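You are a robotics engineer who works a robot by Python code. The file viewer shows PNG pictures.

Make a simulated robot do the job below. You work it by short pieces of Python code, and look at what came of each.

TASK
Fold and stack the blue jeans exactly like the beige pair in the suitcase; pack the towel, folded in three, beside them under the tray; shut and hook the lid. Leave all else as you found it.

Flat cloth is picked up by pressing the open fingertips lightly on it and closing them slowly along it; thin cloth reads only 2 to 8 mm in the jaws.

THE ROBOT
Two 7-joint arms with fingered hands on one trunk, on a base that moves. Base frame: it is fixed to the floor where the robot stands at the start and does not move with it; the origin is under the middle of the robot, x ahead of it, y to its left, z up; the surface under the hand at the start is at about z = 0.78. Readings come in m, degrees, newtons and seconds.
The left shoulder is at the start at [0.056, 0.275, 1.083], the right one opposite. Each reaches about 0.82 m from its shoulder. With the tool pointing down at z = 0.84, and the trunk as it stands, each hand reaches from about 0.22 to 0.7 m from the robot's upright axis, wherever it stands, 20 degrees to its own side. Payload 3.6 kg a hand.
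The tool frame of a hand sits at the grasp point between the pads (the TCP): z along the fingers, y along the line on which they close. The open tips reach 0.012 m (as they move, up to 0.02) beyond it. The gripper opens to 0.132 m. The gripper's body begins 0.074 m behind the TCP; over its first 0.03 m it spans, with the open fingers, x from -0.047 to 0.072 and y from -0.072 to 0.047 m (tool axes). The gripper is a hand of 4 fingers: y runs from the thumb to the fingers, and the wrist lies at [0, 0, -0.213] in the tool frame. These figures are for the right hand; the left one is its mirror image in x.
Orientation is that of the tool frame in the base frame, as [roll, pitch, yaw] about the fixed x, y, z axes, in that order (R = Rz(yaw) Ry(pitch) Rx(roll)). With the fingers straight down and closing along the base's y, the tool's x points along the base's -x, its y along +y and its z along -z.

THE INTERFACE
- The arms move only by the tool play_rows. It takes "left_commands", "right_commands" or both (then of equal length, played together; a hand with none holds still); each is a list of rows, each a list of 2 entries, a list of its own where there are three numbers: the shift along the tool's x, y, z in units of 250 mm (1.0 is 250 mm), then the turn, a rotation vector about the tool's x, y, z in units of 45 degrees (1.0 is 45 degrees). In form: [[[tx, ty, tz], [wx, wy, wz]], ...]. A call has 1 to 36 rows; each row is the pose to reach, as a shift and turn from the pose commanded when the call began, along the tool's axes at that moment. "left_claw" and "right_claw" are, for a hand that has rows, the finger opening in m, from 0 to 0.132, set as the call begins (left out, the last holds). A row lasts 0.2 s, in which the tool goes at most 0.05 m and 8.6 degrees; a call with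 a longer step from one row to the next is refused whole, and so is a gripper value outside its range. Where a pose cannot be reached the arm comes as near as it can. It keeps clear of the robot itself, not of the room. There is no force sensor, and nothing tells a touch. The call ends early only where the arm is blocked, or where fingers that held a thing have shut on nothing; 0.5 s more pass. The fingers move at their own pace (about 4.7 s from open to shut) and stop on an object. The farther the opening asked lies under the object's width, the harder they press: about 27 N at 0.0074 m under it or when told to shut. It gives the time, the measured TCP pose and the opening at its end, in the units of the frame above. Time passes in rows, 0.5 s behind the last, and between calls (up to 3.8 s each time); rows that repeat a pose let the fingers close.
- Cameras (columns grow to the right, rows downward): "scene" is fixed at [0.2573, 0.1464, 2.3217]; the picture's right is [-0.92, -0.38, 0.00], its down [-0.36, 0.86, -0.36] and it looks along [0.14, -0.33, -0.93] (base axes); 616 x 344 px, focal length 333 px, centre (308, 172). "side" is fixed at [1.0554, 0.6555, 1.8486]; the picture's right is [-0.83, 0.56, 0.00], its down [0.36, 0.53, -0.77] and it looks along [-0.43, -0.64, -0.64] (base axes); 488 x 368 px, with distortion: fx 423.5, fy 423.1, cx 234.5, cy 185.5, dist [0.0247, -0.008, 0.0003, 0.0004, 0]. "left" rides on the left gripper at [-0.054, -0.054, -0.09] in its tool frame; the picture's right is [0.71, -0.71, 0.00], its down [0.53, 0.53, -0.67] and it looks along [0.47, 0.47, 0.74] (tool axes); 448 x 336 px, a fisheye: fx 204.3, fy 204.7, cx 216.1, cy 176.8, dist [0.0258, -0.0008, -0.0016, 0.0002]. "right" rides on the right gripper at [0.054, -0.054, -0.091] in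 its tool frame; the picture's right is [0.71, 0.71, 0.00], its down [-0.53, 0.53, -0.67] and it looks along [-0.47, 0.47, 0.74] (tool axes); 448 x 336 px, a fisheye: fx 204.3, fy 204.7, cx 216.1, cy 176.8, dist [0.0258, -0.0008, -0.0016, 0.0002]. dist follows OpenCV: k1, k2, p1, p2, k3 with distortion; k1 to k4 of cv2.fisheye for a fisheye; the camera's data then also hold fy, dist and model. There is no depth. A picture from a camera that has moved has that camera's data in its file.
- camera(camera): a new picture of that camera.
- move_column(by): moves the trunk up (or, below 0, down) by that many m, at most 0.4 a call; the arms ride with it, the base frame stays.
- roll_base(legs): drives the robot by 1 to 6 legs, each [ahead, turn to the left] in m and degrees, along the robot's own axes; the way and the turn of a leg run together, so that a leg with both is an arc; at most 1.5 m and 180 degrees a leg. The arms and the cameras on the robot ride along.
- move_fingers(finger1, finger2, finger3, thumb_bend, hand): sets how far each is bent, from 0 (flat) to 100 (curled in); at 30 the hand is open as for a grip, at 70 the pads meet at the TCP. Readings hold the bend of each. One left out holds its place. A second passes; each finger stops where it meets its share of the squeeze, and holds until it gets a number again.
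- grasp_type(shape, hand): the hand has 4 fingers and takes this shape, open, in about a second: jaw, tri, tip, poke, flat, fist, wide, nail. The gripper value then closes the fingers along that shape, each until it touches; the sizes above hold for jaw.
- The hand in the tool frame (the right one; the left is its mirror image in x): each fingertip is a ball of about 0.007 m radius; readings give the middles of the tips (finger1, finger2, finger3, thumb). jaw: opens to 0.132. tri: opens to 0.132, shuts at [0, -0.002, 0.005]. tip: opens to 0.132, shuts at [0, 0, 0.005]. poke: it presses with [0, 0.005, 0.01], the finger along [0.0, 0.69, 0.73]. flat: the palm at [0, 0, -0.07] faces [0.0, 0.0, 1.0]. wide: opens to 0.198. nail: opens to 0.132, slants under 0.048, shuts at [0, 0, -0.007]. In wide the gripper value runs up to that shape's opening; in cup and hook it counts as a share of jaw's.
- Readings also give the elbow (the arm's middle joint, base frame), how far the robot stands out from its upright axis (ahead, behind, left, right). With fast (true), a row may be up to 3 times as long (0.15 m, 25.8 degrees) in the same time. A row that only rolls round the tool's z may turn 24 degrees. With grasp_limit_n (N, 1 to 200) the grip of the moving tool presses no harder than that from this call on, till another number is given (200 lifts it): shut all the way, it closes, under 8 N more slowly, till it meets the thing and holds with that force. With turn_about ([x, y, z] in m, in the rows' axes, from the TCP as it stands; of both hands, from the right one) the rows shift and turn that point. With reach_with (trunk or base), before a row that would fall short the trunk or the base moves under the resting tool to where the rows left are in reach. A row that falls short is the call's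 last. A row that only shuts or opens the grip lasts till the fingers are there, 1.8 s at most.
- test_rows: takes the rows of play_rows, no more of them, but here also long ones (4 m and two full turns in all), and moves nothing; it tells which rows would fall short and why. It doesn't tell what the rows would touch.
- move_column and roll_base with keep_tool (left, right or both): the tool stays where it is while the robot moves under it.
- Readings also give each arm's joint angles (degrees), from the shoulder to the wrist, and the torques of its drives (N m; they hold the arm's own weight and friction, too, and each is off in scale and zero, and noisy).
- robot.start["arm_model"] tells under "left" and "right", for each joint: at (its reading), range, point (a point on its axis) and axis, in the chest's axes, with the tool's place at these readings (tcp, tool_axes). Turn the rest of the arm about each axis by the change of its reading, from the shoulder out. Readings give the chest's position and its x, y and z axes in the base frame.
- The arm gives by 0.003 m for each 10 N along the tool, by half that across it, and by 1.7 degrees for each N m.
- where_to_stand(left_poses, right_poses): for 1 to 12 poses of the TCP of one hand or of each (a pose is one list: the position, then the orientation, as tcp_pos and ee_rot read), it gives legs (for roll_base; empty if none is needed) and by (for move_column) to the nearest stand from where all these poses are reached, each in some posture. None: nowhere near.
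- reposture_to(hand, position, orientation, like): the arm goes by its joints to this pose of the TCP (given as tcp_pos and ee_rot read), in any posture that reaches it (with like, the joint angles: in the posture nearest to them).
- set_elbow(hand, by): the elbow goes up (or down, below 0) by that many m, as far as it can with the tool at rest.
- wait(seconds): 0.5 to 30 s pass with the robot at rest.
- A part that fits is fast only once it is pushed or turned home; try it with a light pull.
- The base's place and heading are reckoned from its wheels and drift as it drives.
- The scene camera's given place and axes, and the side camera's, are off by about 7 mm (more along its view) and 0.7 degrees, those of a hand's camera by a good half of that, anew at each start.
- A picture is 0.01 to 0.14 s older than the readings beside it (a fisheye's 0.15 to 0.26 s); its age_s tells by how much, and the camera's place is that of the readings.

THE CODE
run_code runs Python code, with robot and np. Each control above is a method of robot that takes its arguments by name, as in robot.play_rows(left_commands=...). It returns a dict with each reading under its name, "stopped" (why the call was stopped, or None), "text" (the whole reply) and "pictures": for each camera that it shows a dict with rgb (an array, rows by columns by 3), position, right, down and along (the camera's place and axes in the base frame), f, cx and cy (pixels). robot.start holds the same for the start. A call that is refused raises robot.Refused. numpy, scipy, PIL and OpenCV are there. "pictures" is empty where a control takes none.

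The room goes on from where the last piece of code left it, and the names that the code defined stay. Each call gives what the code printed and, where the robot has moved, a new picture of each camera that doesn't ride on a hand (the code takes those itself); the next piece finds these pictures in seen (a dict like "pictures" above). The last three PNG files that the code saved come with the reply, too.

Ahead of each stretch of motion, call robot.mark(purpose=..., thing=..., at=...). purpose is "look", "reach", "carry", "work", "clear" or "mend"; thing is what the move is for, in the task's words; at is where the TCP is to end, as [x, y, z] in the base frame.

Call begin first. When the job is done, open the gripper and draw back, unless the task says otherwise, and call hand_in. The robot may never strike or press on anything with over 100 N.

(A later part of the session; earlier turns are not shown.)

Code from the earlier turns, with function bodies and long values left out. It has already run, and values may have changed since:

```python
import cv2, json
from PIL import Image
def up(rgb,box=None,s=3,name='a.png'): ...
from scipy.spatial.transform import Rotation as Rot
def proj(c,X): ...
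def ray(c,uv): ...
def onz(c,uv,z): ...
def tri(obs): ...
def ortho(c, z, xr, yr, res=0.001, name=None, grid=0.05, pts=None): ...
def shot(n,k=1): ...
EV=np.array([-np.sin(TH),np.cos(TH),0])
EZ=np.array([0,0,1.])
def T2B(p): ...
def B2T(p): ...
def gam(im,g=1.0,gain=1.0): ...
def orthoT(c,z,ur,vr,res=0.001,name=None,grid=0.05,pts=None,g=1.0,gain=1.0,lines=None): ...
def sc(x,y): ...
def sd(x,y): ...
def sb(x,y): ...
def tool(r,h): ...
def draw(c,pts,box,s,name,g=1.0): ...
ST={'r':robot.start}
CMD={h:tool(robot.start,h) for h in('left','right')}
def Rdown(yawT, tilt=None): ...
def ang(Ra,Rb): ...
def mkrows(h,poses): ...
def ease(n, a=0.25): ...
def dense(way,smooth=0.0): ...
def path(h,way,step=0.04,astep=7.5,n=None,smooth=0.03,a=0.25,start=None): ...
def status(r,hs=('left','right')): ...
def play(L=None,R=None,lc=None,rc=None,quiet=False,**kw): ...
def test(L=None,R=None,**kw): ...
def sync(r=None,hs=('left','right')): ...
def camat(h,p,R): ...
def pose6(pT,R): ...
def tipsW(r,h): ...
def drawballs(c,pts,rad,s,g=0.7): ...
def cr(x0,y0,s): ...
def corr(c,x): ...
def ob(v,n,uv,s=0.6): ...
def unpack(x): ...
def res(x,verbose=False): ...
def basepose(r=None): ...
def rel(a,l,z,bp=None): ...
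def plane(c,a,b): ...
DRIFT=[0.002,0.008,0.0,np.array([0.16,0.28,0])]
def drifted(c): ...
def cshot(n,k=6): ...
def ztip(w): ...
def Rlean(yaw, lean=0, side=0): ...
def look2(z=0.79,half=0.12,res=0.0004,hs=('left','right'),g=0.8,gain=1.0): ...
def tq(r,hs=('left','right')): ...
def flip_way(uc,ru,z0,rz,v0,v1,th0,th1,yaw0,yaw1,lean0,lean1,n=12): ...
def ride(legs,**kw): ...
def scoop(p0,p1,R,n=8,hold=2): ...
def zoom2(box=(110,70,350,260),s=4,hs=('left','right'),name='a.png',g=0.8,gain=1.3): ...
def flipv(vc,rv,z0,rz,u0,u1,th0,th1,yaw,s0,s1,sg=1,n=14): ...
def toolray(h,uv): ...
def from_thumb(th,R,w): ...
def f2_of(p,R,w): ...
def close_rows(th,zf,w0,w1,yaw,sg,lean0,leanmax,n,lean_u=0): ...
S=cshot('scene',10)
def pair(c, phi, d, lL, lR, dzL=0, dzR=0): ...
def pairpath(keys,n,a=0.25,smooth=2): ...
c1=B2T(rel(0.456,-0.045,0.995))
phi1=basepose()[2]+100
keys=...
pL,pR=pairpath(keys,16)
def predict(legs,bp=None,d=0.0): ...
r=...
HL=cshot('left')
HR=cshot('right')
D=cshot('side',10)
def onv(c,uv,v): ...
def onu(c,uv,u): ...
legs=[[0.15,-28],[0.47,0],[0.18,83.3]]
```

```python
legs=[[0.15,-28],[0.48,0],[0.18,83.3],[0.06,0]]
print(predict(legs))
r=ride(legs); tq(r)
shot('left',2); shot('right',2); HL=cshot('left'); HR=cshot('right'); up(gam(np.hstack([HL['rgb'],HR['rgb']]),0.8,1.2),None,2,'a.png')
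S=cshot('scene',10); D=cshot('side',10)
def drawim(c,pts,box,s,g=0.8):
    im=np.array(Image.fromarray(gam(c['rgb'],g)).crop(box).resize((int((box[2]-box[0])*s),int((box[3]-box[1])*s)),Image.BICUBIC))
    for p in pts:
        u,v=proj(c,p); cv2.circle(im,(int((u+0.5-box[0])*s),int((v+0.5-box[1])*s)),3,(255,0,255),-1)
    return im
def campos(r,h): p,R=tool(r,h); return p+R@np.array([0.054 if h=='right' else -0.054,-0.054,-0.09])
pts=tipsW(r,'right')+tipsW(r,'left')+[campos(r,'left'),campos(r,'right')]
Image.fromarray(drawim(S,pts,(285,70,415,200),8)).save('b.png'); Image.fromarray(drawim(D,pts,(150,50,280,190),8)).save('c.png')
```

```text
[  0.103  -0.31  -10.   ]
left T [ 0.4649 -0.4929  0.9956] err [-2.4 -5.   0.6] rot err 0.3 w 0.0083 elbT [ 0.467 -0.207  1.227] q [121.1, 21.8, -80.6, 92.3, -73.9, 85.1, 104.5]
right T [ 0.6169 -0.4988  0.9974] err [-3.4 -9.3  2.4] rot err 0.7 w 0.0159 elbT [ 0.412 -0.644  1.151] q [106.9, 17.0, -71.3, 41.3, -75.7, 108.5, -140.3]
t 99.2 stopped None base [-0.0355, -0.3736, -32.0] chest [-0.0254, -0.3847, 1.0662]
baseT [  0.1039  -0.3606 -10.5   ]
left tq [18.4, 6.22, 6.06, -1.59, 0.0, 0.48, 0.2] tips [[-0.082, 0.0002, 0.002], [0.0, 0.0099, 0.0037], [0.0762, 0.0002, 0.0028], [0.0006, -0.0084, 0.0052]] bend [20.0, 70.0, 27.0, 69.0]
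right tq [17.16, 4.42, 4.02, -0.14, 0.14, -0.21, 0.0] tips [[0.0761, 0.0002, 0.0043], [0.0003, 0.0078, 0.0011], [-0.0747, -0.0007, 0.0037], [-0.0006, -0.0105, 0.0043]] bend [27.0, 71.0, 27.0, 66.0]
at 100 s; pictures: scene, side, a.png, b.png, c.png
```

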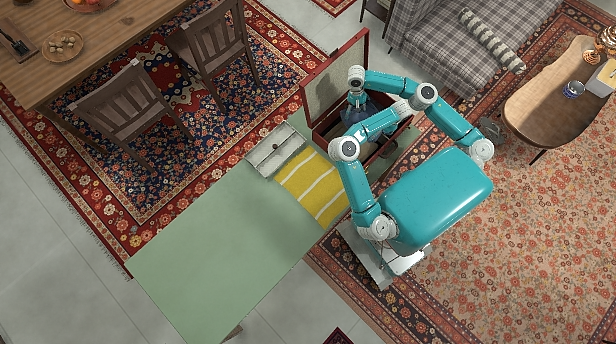

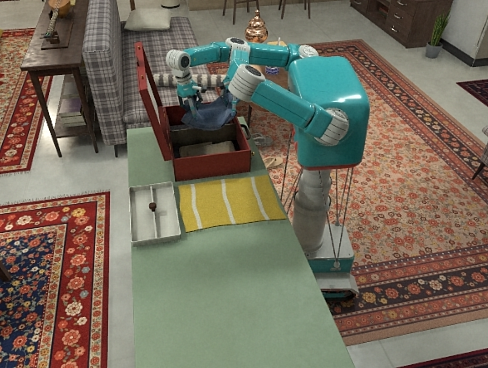

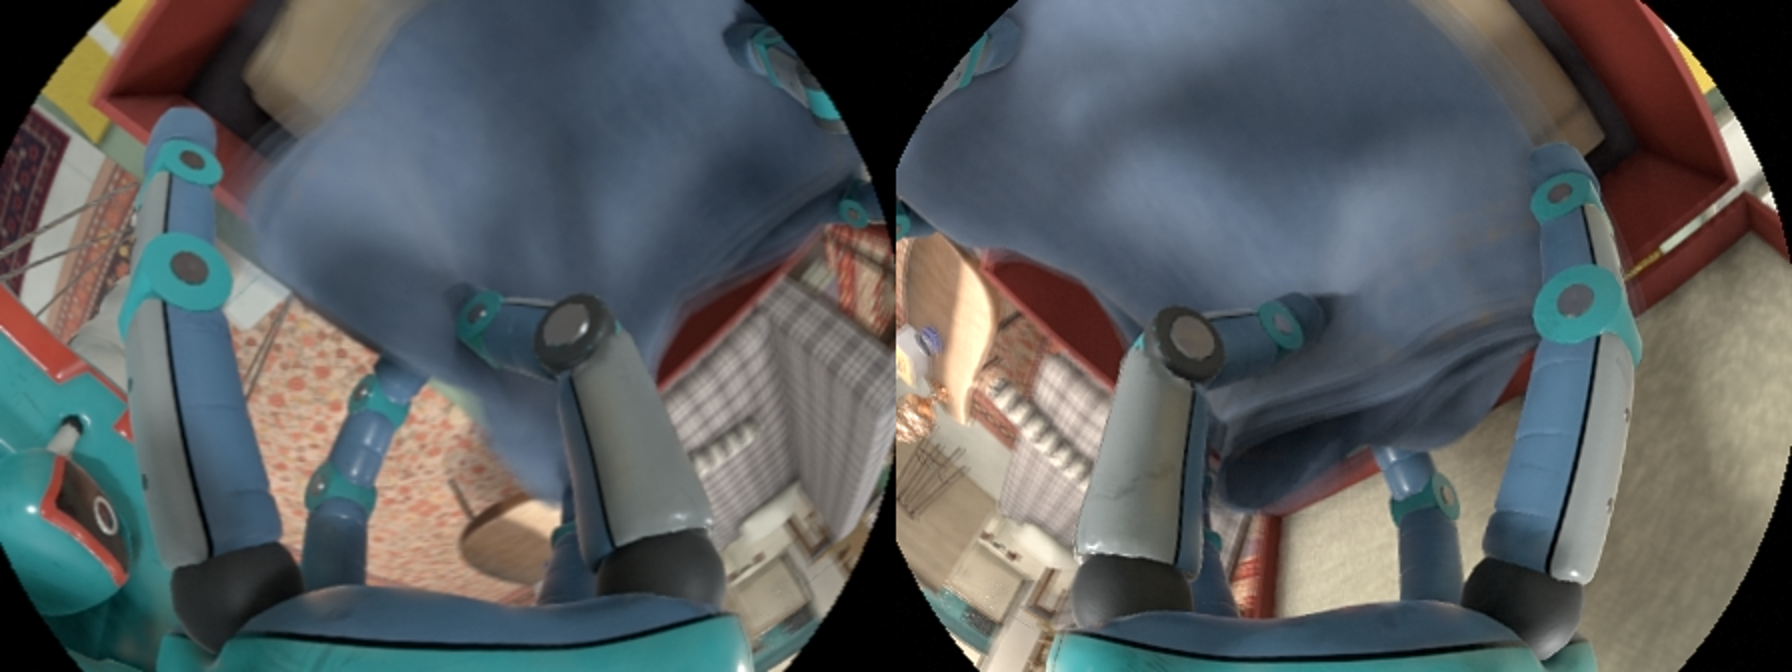

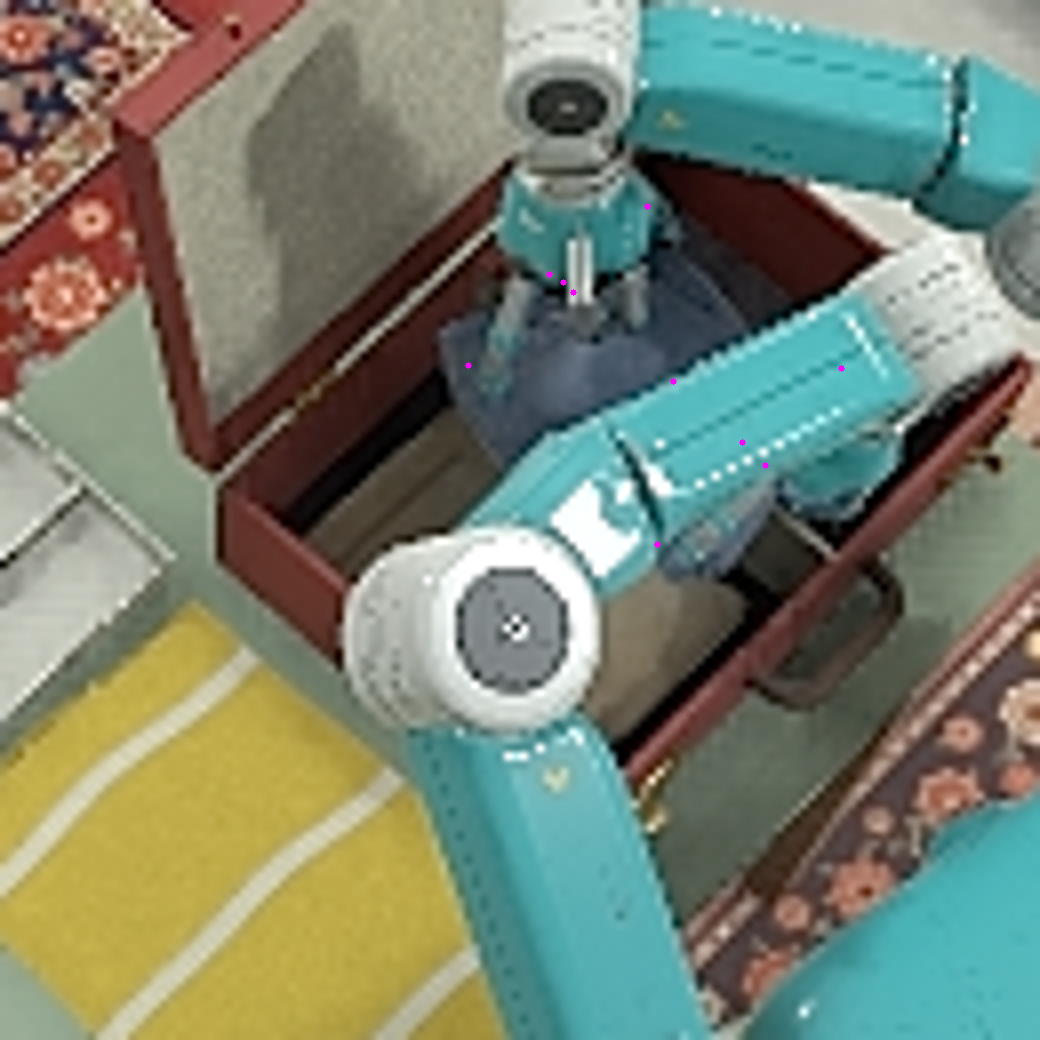

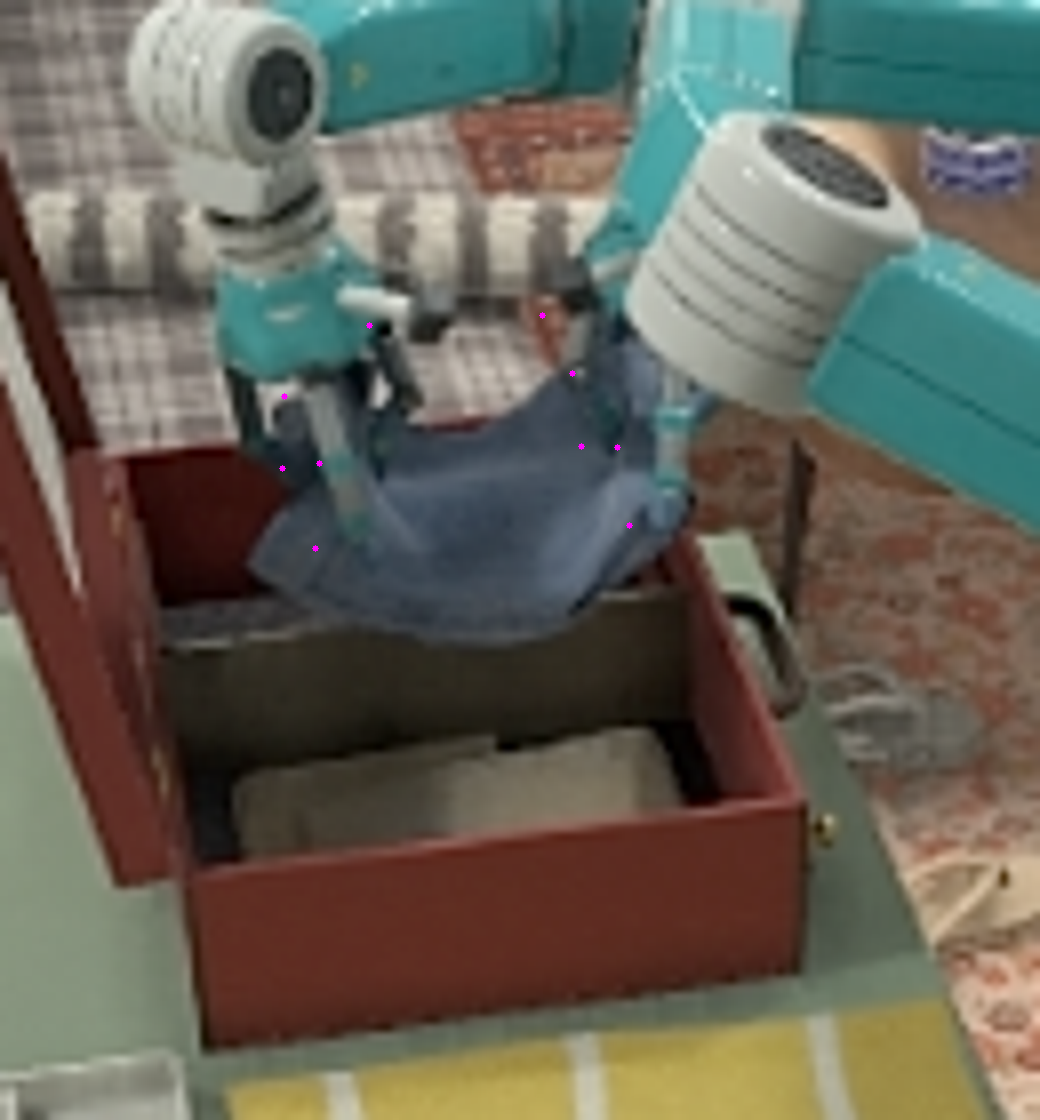

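```python
HL=cshot('left',3); HR=cshot('right',3)
print(B2T(HL['position']),B2T(HR['position']))
up(gam(HL['rgb'],0.7,1.2),(0,0,220,170),6,'a.png'); up(gam(HR['rgb'],0.7,1.2),(240,0,448,290),4,'b.png')
a=orthoT(HL,0.895,(0.34,0.78),(-0.62,-0.24),0.0006,None,0.02,g=0.7); b=orthoT(HR,0.895,(0.34,0.78),(-0.62,-0.24),0.0006,None,0.02,g=0.7); Image.fromarray(np.hstack([a,b])).save('c.png')
```

```text
[ 0.4953 -0.4415  1.0905] [ 0.5825 -0.4429  1.0923]
at 100 s; pictures: a.png, b.png, c.png
```

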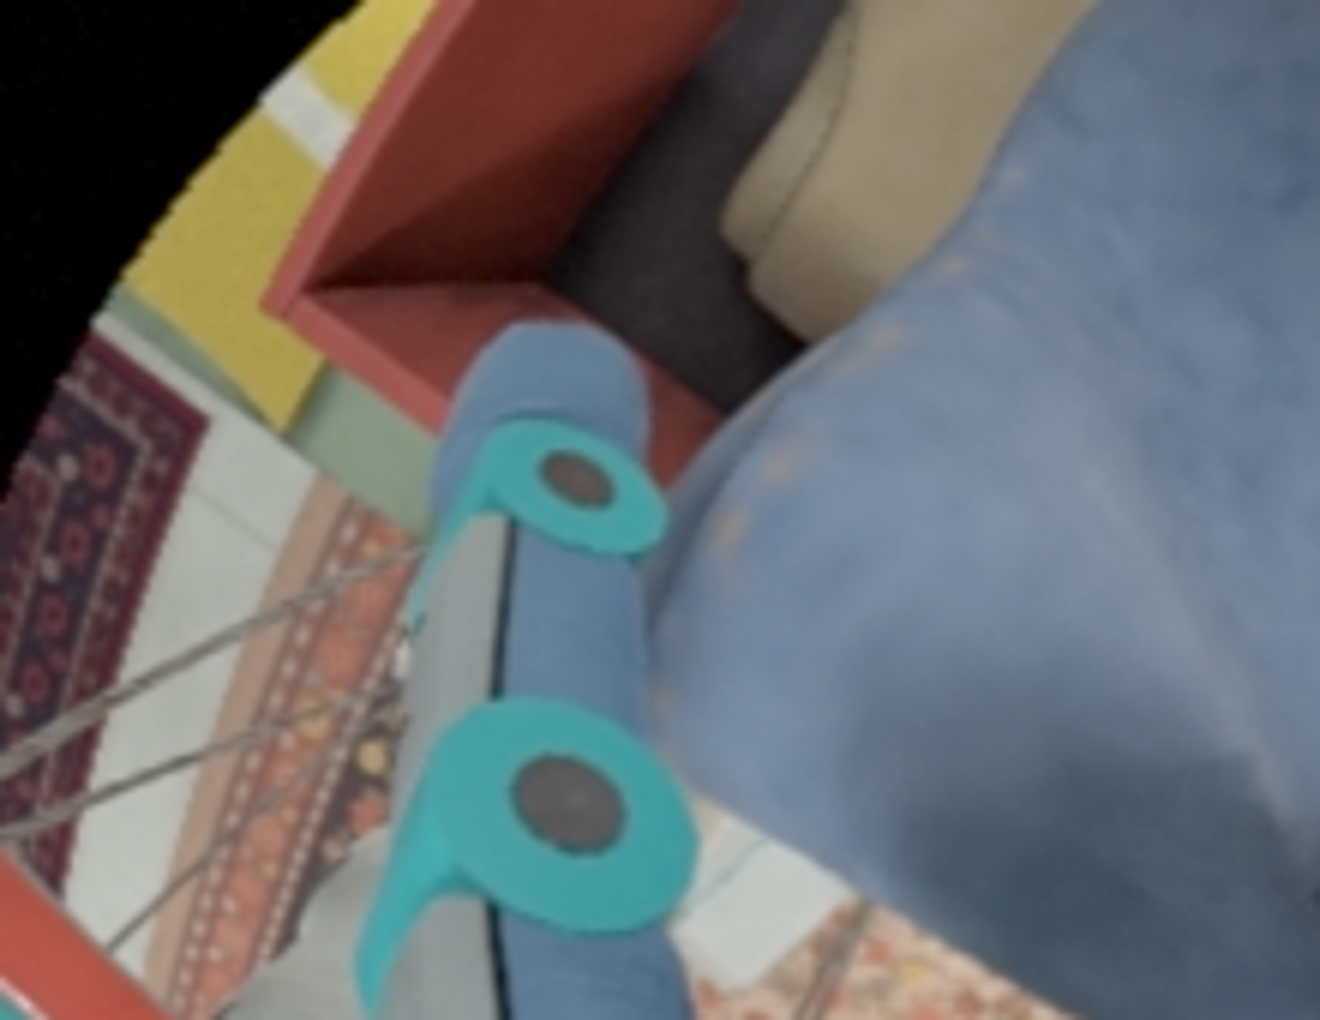

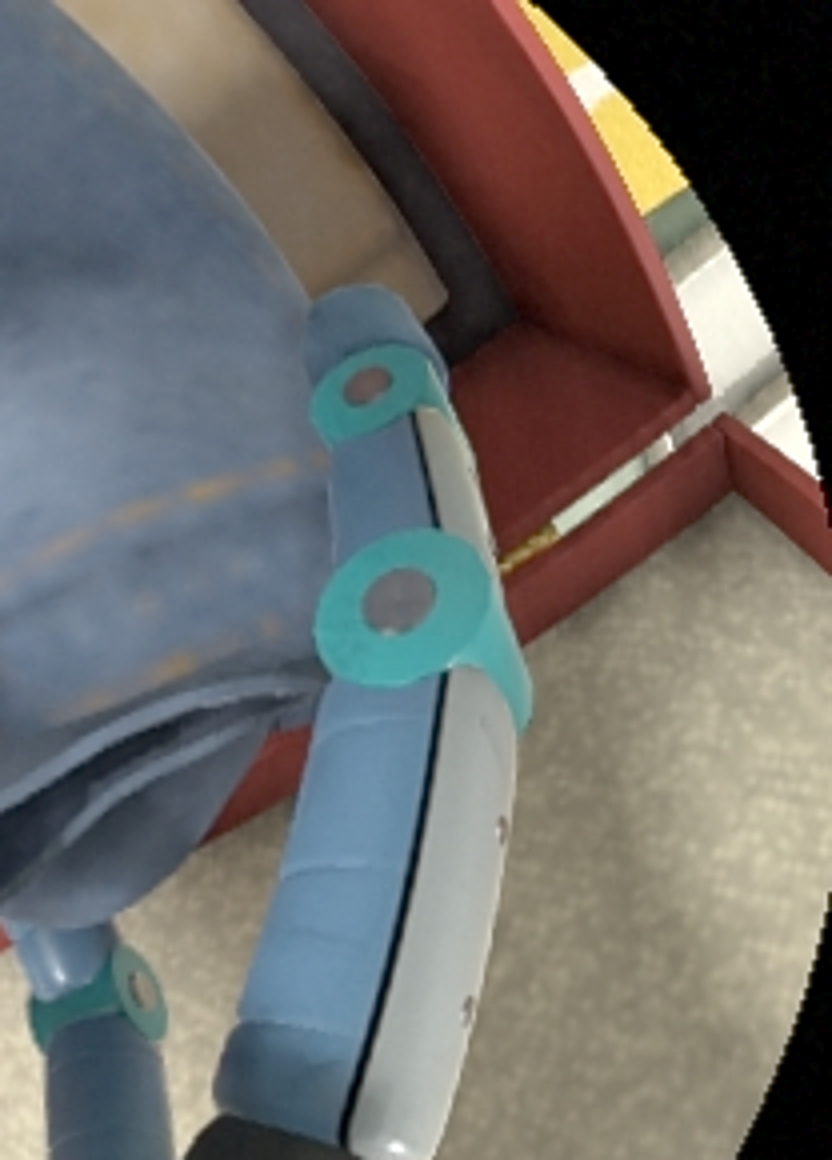

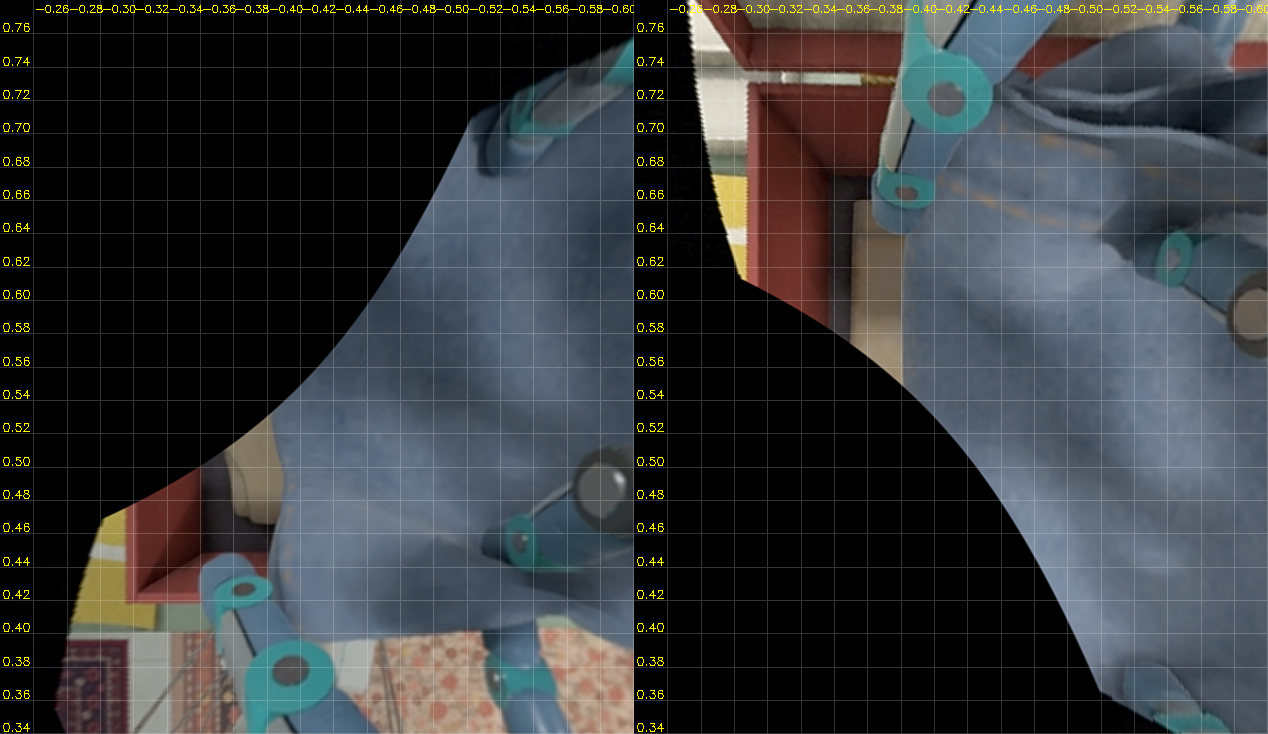

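```python
DRIFT[0]=0.025; DRIFT[1]=0.015; DRIFT[3]=np.array([0.55,-0.43,0])
def tool_from_cam(h):
    c=shot(h,1); c0=camat(h,np.zeros(3),np.eye(3))
    M=np.stack([c['right'],c['down'],c['along']],1); M0=np.stack([c0['right'],c0['down'],c0['along']],1)
    U,_,Vt=np.linalg.svd(M@M0.T); R=U@Vt
    return c['position']-R@c0['position'],R
for h in CMD:
    p,R=tool_from_cam(h); print(h,B2T(p),B2T(CMD[h][0]),ang(R,CMD[h][1]),B2T(tool(ST['r'],h)[0]))
```

```text
left [ 0.4652 -0.4925  0.9955] [ 0.4673 -0.4879  0.995 ] 0.3073845258721582 [ 0.4649 -0.4929  0.9956]
right [ 0.6164 -0.4975  0.9966] [ 0.6203 -0.4895  0.995 ] 0.6545596961662974 [ 0.6169 -0.4988  0.9974]
at 100 s; pictures: none, as the robot has not moved
```

```python
for h in CMD: CMD[h]=tool_from_cam(h)
cc=B2T((CMD['left'][0]+CMD['right'][0])/2); e=B2T(CMD['left'][0]-CMD['right'][0]); ph=np.degrees(np.arctan2(-e[0],e[1])); print(cc,ph,np.linalg.norm(e))
keys=[(cc,ph,0.151,11,11),([0.562,-0.425,0.992],90,0.151,8,10),([0.566,-0.418,0.955],90,0.151,7,9)]
pL,pR=pairpath(keys,9,smooth=1.5)
dL,dR=pairpath([keys[-1],([0.566,-0.418,0.87],90,0.156,5,8)],6)
t=test(L=pL+dL,R=pR+dR)
if 'every row is in reach' in t['text']:
    r=play(L=pL,R=pR); tq(r)
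    shot('left',4); shot('right',4); HL=cshot('left',3); HR=cshot('right',3); up(gam(np.hstack([HL['rgb'],HR['rgb']]),0.8,1.2),None,2,'a.png')
    S=cshot('scene',10); D=cshot('side',10)
    pts=tipsW(r,'right')+tipsW(r,'left')+[campos(r,'left'),campos(r,'right')]
    Image.fromarray(drawim(S,pts,(285,70,415,200),8)).save('b.png'); Image.fromarray(drawim(D,pts,(150,60,280,190),8)).save('c.png')
```

```text
[ 0.5408 -0.495   0.9961] 88.10688871717143 0.15131868961089082
right hand would fall short: row 4, 5, 6, 7, 8, 9, 10, 11, 12, 13, 14, 15 (row 4: the arm would meet the robot's body; short by 0.015 m and 0.0 degrees; no clear posture reaches the last pose from here; it does with the base 0.1 m ahead and 0.0 to the left and the trunk moved by -0.15; it does with the tool turned by [6.0, -14.0, -1.0] degrees about the base axes; with reach_with the robot looks for a place from which the rows are in reach)
left fingertips at the last pose, as now bent (base frame): [[0.331, -0.491, 0.866], [0.292, -0.563, 0.864], [0.273, -0.638, 0.865], [0.309, -0.57, 0.864]]
right fingertips at the last pose, as now bent (base frame): [[0.476, -0.555, 0.864], [0.455, -0.629, 0.867], [0.42, -0.695, 0.865], [0.437, -0.621, 0.866]]
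at 100 s; pictures: scene, side
```

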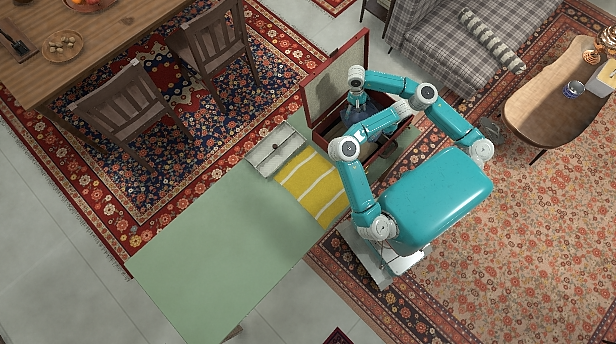

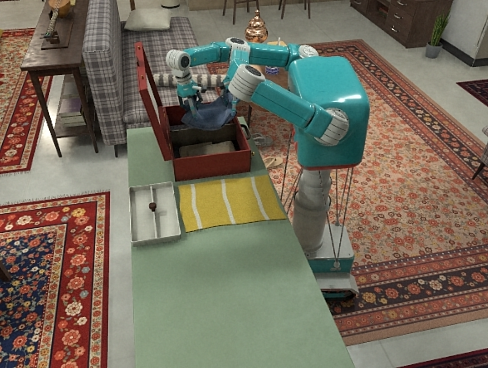

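```python
S=cshot('scene',6)
print('leg foot',B2T(onz(S,cr(285,70,8)(760,892),0.0)),B2T(onz(S,cr(285,70,8)(775,905),0.0)))
print('base corners',[B2T(onz(S,uv,0.1)).round(3) for uv in[(336,226),(382,290),(391,283)]])
legs=[[0.035,10]]; print(predict(legs),predict(legs,d=0.163))
up(gam(S['rgb'],0.7),(320,140,460,300),6,'a.png')
```

```text
leg foot [ 0.3929 -0.6832  0.    ] [ 0.3748 -0.6831  0.    ]
base corners [array([ 0.389, -0.194,  0.1  ]), array([-0.093, -0.096,  0.1  ]), array([-0.107, -0.168,  0.1  ])]
[ 0.139 -0.364 -0.5  ] [ 0.136 -0.392 -0.5  ]
at 100 s; pictures: a.png
```

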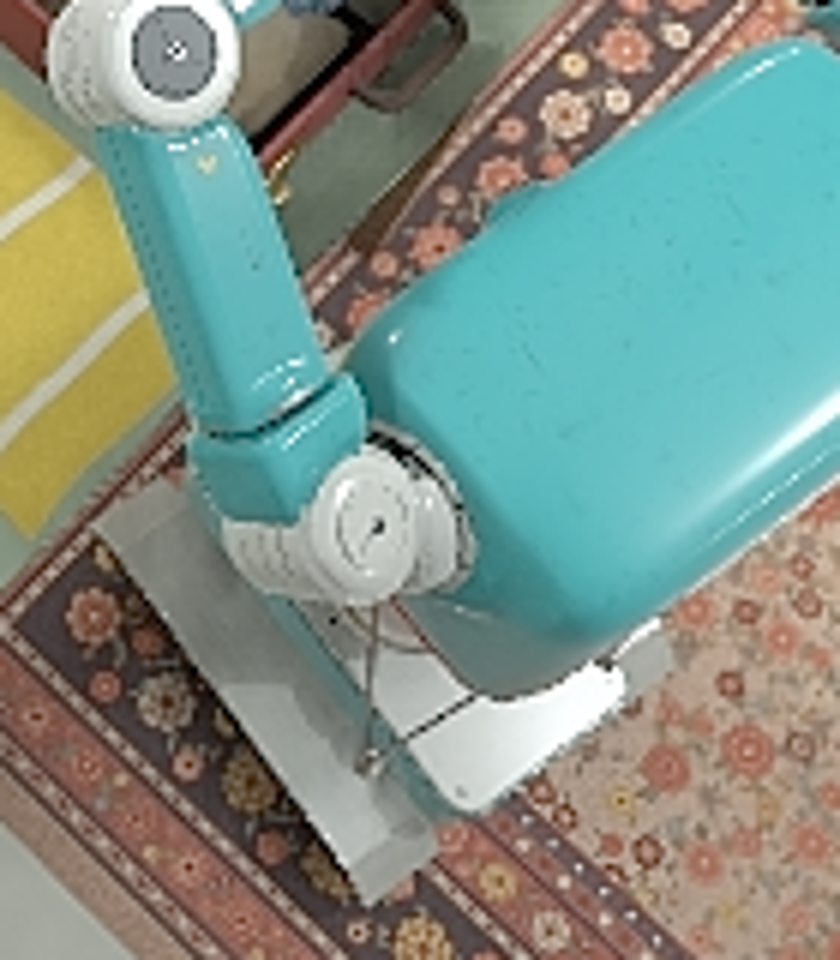

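```python
r=ride([[0.035,10]])
shot('left',4); shot('right',4)
for h in CMD: CMD[h]=tool_from_cam(h)
cc=B2T((CMD['left'][0]+CMD['right'][0])/2); e=B2T(CMD['left'][0]-CMD['right'][0]); ph=np.degrees(np.arctan2(-e[0],e[1])); print(cc,ph,np.linalg.norm(e))
HL=cshot('left',3); HR=cshot('right',3)
a=orthoT(HL,0.90,(0.34,0.78),(-0.58,-0.22),0.0006,None,0.02,g=0.7); b=orthoT(HR,0.90,(0.34,0.78),(-0.58,-0.22),0.0006,None,0.02,g=0.7); Image.fromarray(np.hstack([a,b])).save('c.png')
keys=[(cc,ph,0.151,11,11),([0.566,-0.419,0.98],90,0.151,8,10),([0.566,-0.418,0.955],90,0.151,7,9)]
pL,pR=pairpath(keys,7,smooth=1.5)
dL,dR=pairpath([keys[-1],([0.566,-0.418,0.87],90,0.156,5,8)],6)
t=test(L=pL+dL,R=pR+dR)
```

```text
left T [ 0.5166 -0.4415  0.9955] err [ 2.  4. -0.] rot err 0.3 w 0.0083 elbT [ 0.471 -0.16   1.227] q [121.1, 21.8, -80.6, 92.2, -73.9, 85.1, 104.5]
right T [ 0.6674 -0.4216  0.9968] err [2.6 4.3 0.2] rot err 0.3 w 0.0159 elbT [ 0.49  -0.601  1.15 ] q [106.8, 17.2, -71.2, 41.6, -75.7, 108.4, -140.3]
t 102.1 stopped None base [-0.0096, -0.3978, -22.7] chest [0.0047, -0.4056, 1.0659]
baseT [ 0.1369 -0.3736 -1.2   ]
[ 0.5917 -0.4315  0.9961] 97.77158749578261 0.15142560896706259
every row is in reach
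left fingertips at the last pose, as now bent (base frame): [[0.331, -0.49, 0.866], [0.292, -0.563, 0.864], [0.274, -0.637, 0.865], [0.309, -0.57, 0.863]]
right fingertips at the last pose, as now bent (base frame): [[0.476, -0.554, 0.865], [0.456, -0.628, 0.867], [0.42, -0.694, 0.865], [0.438, -0.621, 0.866]]
at 102 s; pictures: scene, side, c.png
```

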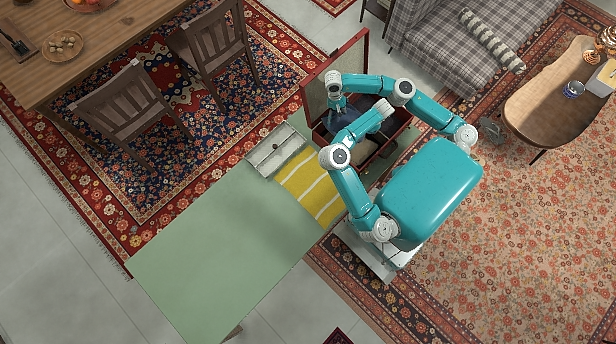

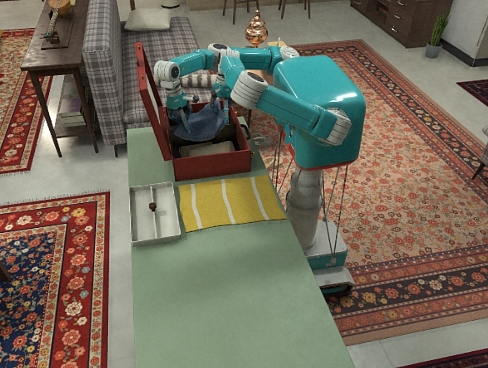

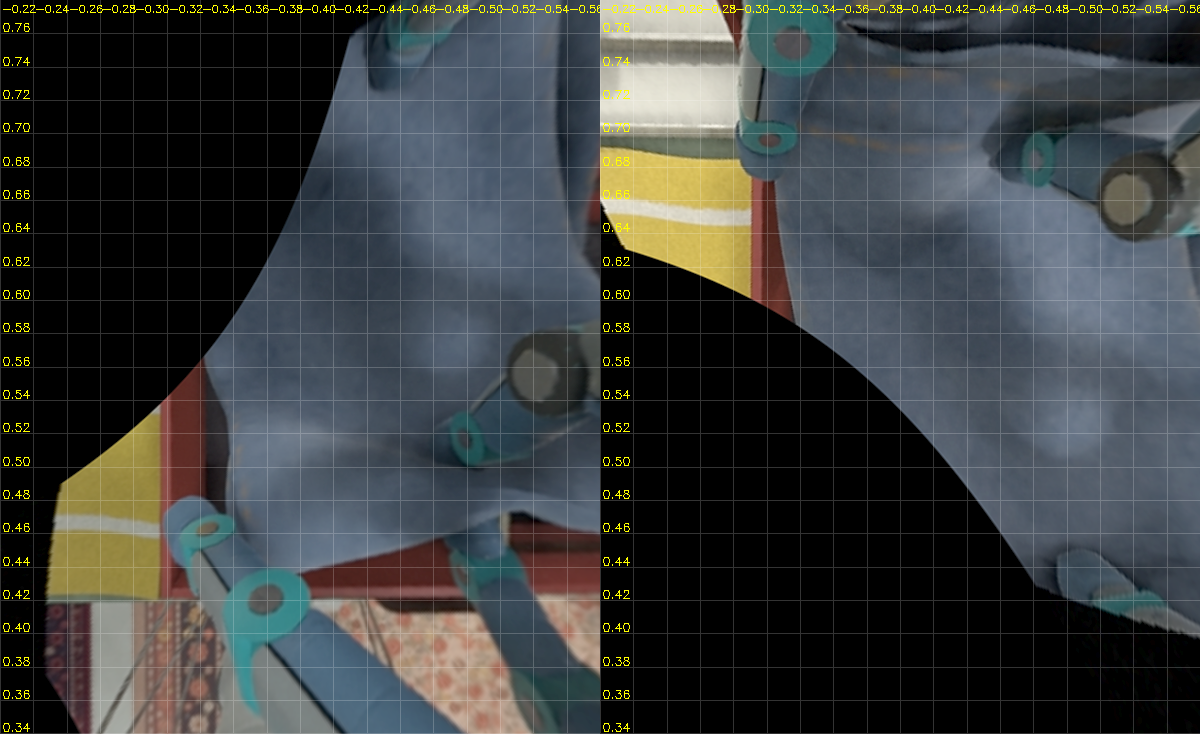

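```python
r=play(L=pL,R=pR); tq(r)
shot('left',4); shot('right',4); HL=cshot('left',3); HR=cshot('right',3); up(gam(np.hstack([HL['rgb'],HR['rgb']]),0.7,1.2),None,2,'a.png')
S=cshot('scene',10); D=cshot('side',10)
pts=tipsW(r,'right')+tipsW(r,'left')+[campos(r,'left'),campos(r,'right')]
Image.fromarray(drawim(S,pts,(285,70,415,200),8,0.7)).save('b.png'); Image.fromarray(drawim(D,pts,(150,60,280,190),8,0.7)).save('c.png')
```

```text
left T [ 0.4903 -0.4163  0.953 ] err [-0.2  1.7 -2. ] rot err 0.2 w 0.0083 elbT [ 0.486 -0.131  1.205] q [115.4, 25.8, -81.1, 103.5, -76.3, 80.5, 101.3]
right T [ 0.6433 -0.4171  0.9541] err [ 1.8  0.9 -0.9] rot err 0.2 w 0.0159 elbT [ 0.497 -0.644  1.138] q [102.9, 24.1, -75.3, 61.3, -72.7, 98.5, -121.6]
t 104.7 stopped None base [-0.0096, -0.3978, -22.7] chest [0.005, -0.4057, 1.066]
left tq [17.51, 4.99, 6.37, -0.31, 0.11, 0.3, 0.21] tips [[-0.082, 0.0002, 0.002], [0.0, 0.0099, 0.0037], [0.0762, 0.0002, 0.0028], [0.0006, -0.0084, 0.0052]] bend [20.0, 70.0, 27.0, 69.0]
right tq [17.06, 4.97, 4.9, -1.05, -0.08, -0.07, -0.02] tips [[0.0761, 0.0002, 0.0043], [0.0003, 0.0078, 0.0011], [-0.0747, -0.0007, 0.0037], [-0.0006, -0.0105, 0.0043]] bend [27.0, 71.0, 27.0, 66.0]
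at 105 s; pictures: scene, side, a.png, b.png, c.png
```

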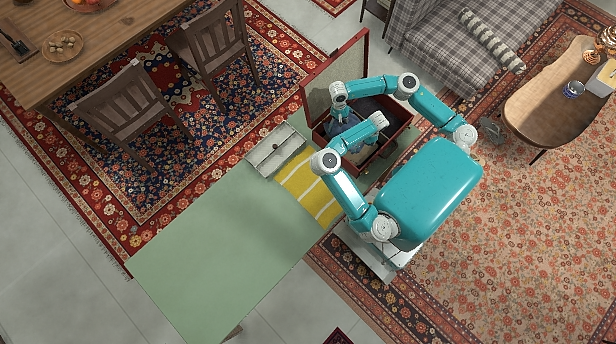

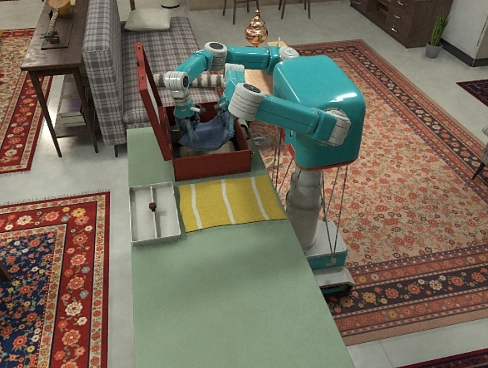

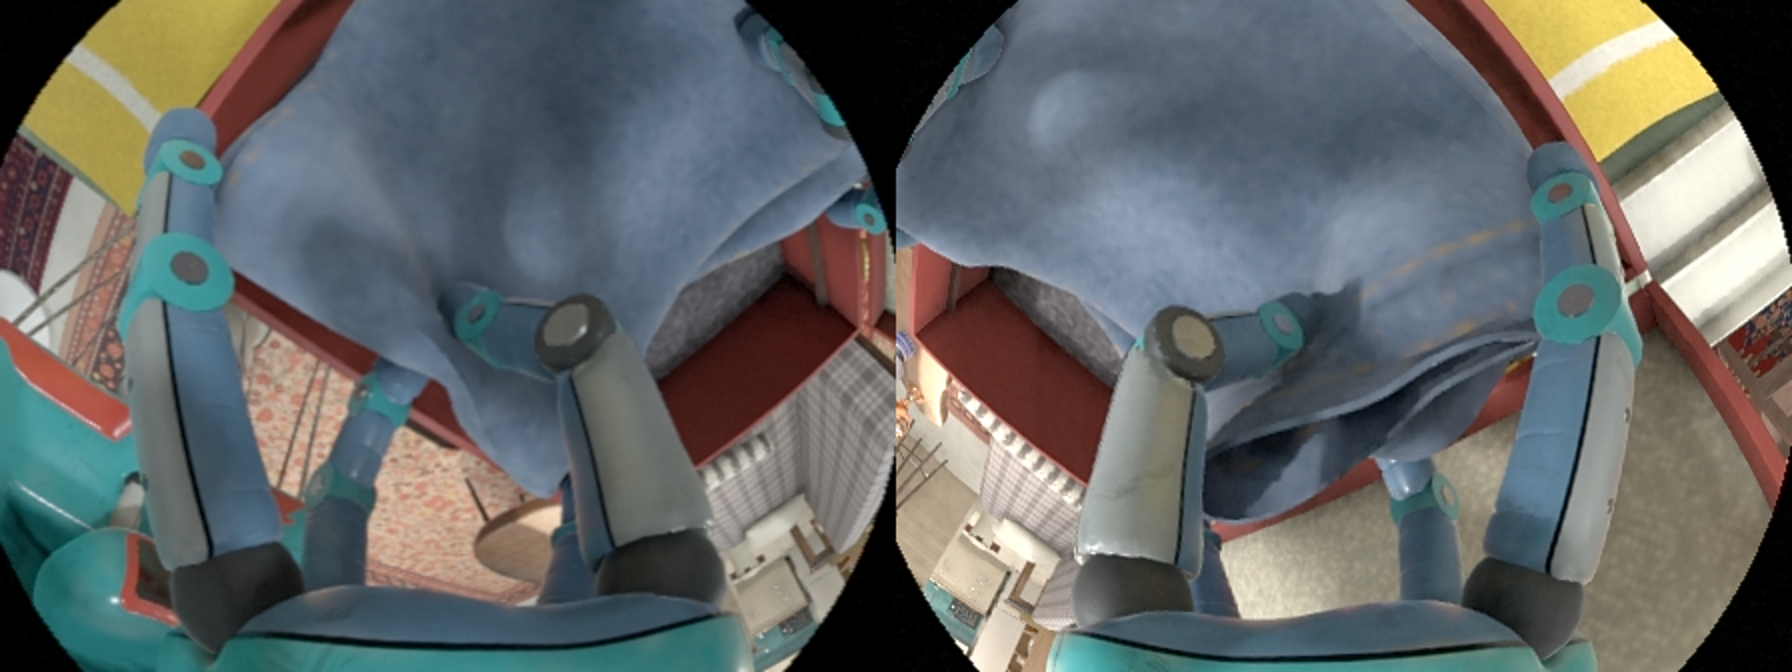

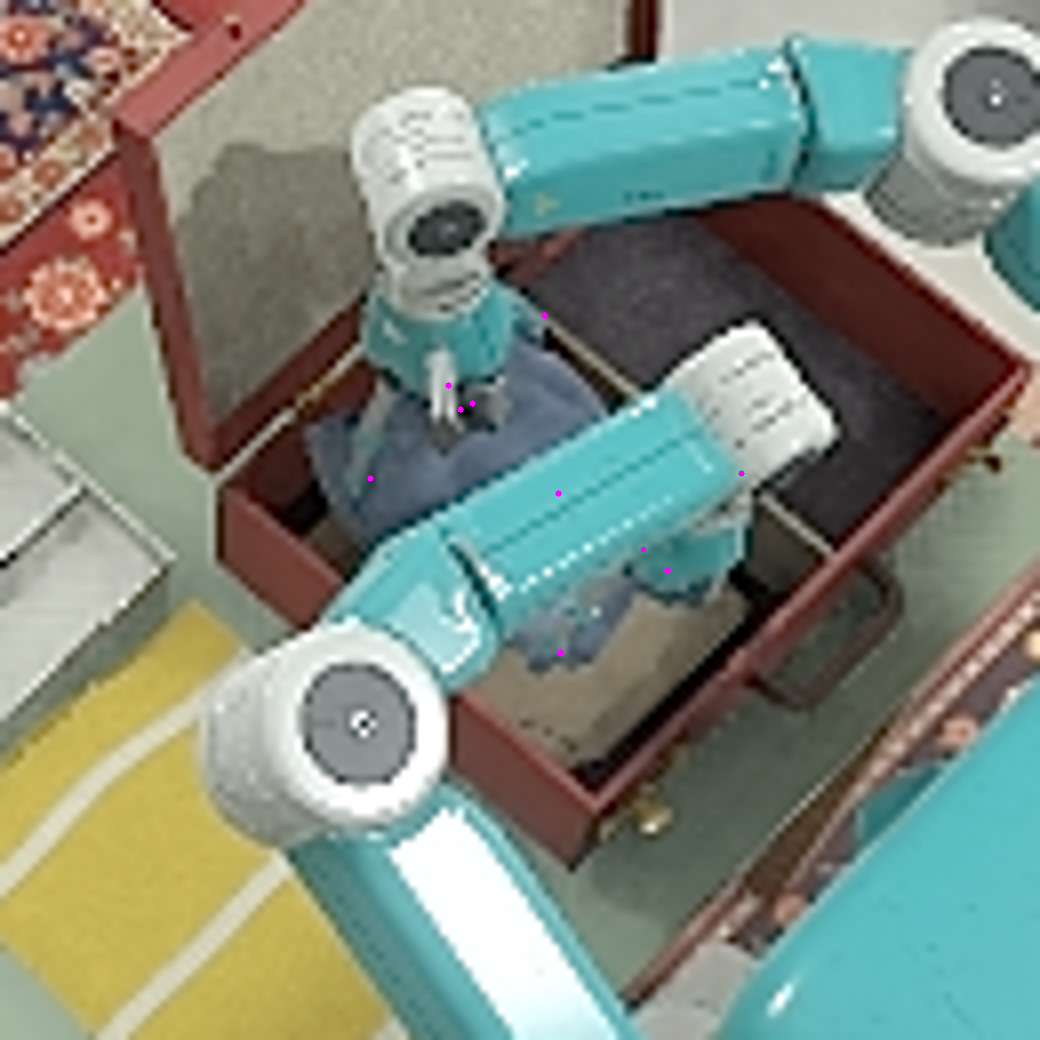

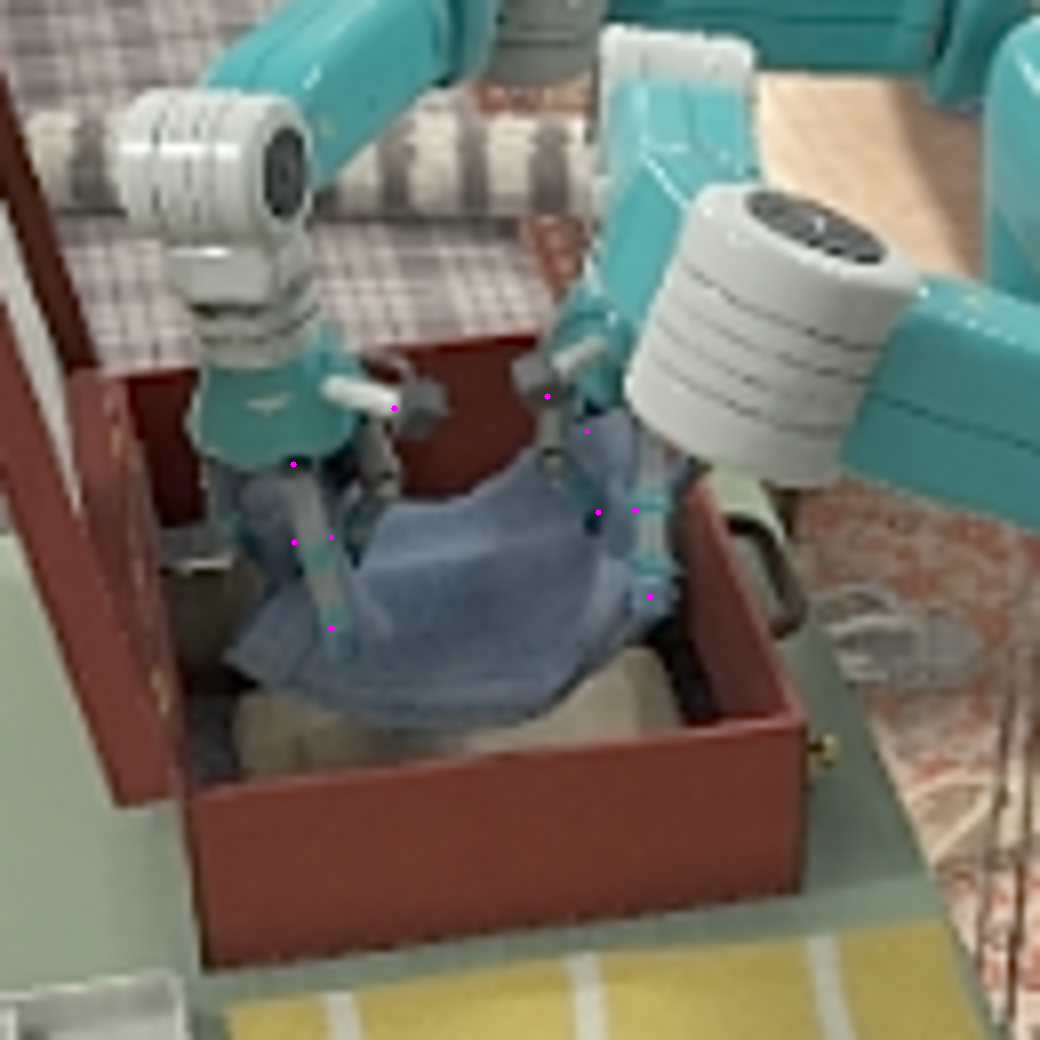

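```python
for z in (0.90,):
    a=orthoT(HL,z,(0.36,0.80),(-0.76,-0.26),0.0006,None,0.02,g=0.7); b=orthoT(HR,z,(0.36,0.80),(-0.76,-0.26),0.0006,None,0.02,g=0.7); Image.fromarray(np.hstack([a,b])).save('c.png')
print(B2T(HL['position']),B2T(HR['position']))
up(gam(HL['rgb'],0.7,1.2),(300,80,448,260),6,'a.png'); up(gam(HR['rgb'],0.7,1.2),(0,100,130,280),6,'b.png')
```

```text
[ 0.5265 -0.3649  1.0456] [ 0.6041 -0.3626  1.0482]
at 105 s; pictures: c.png, a.png, b.png
```

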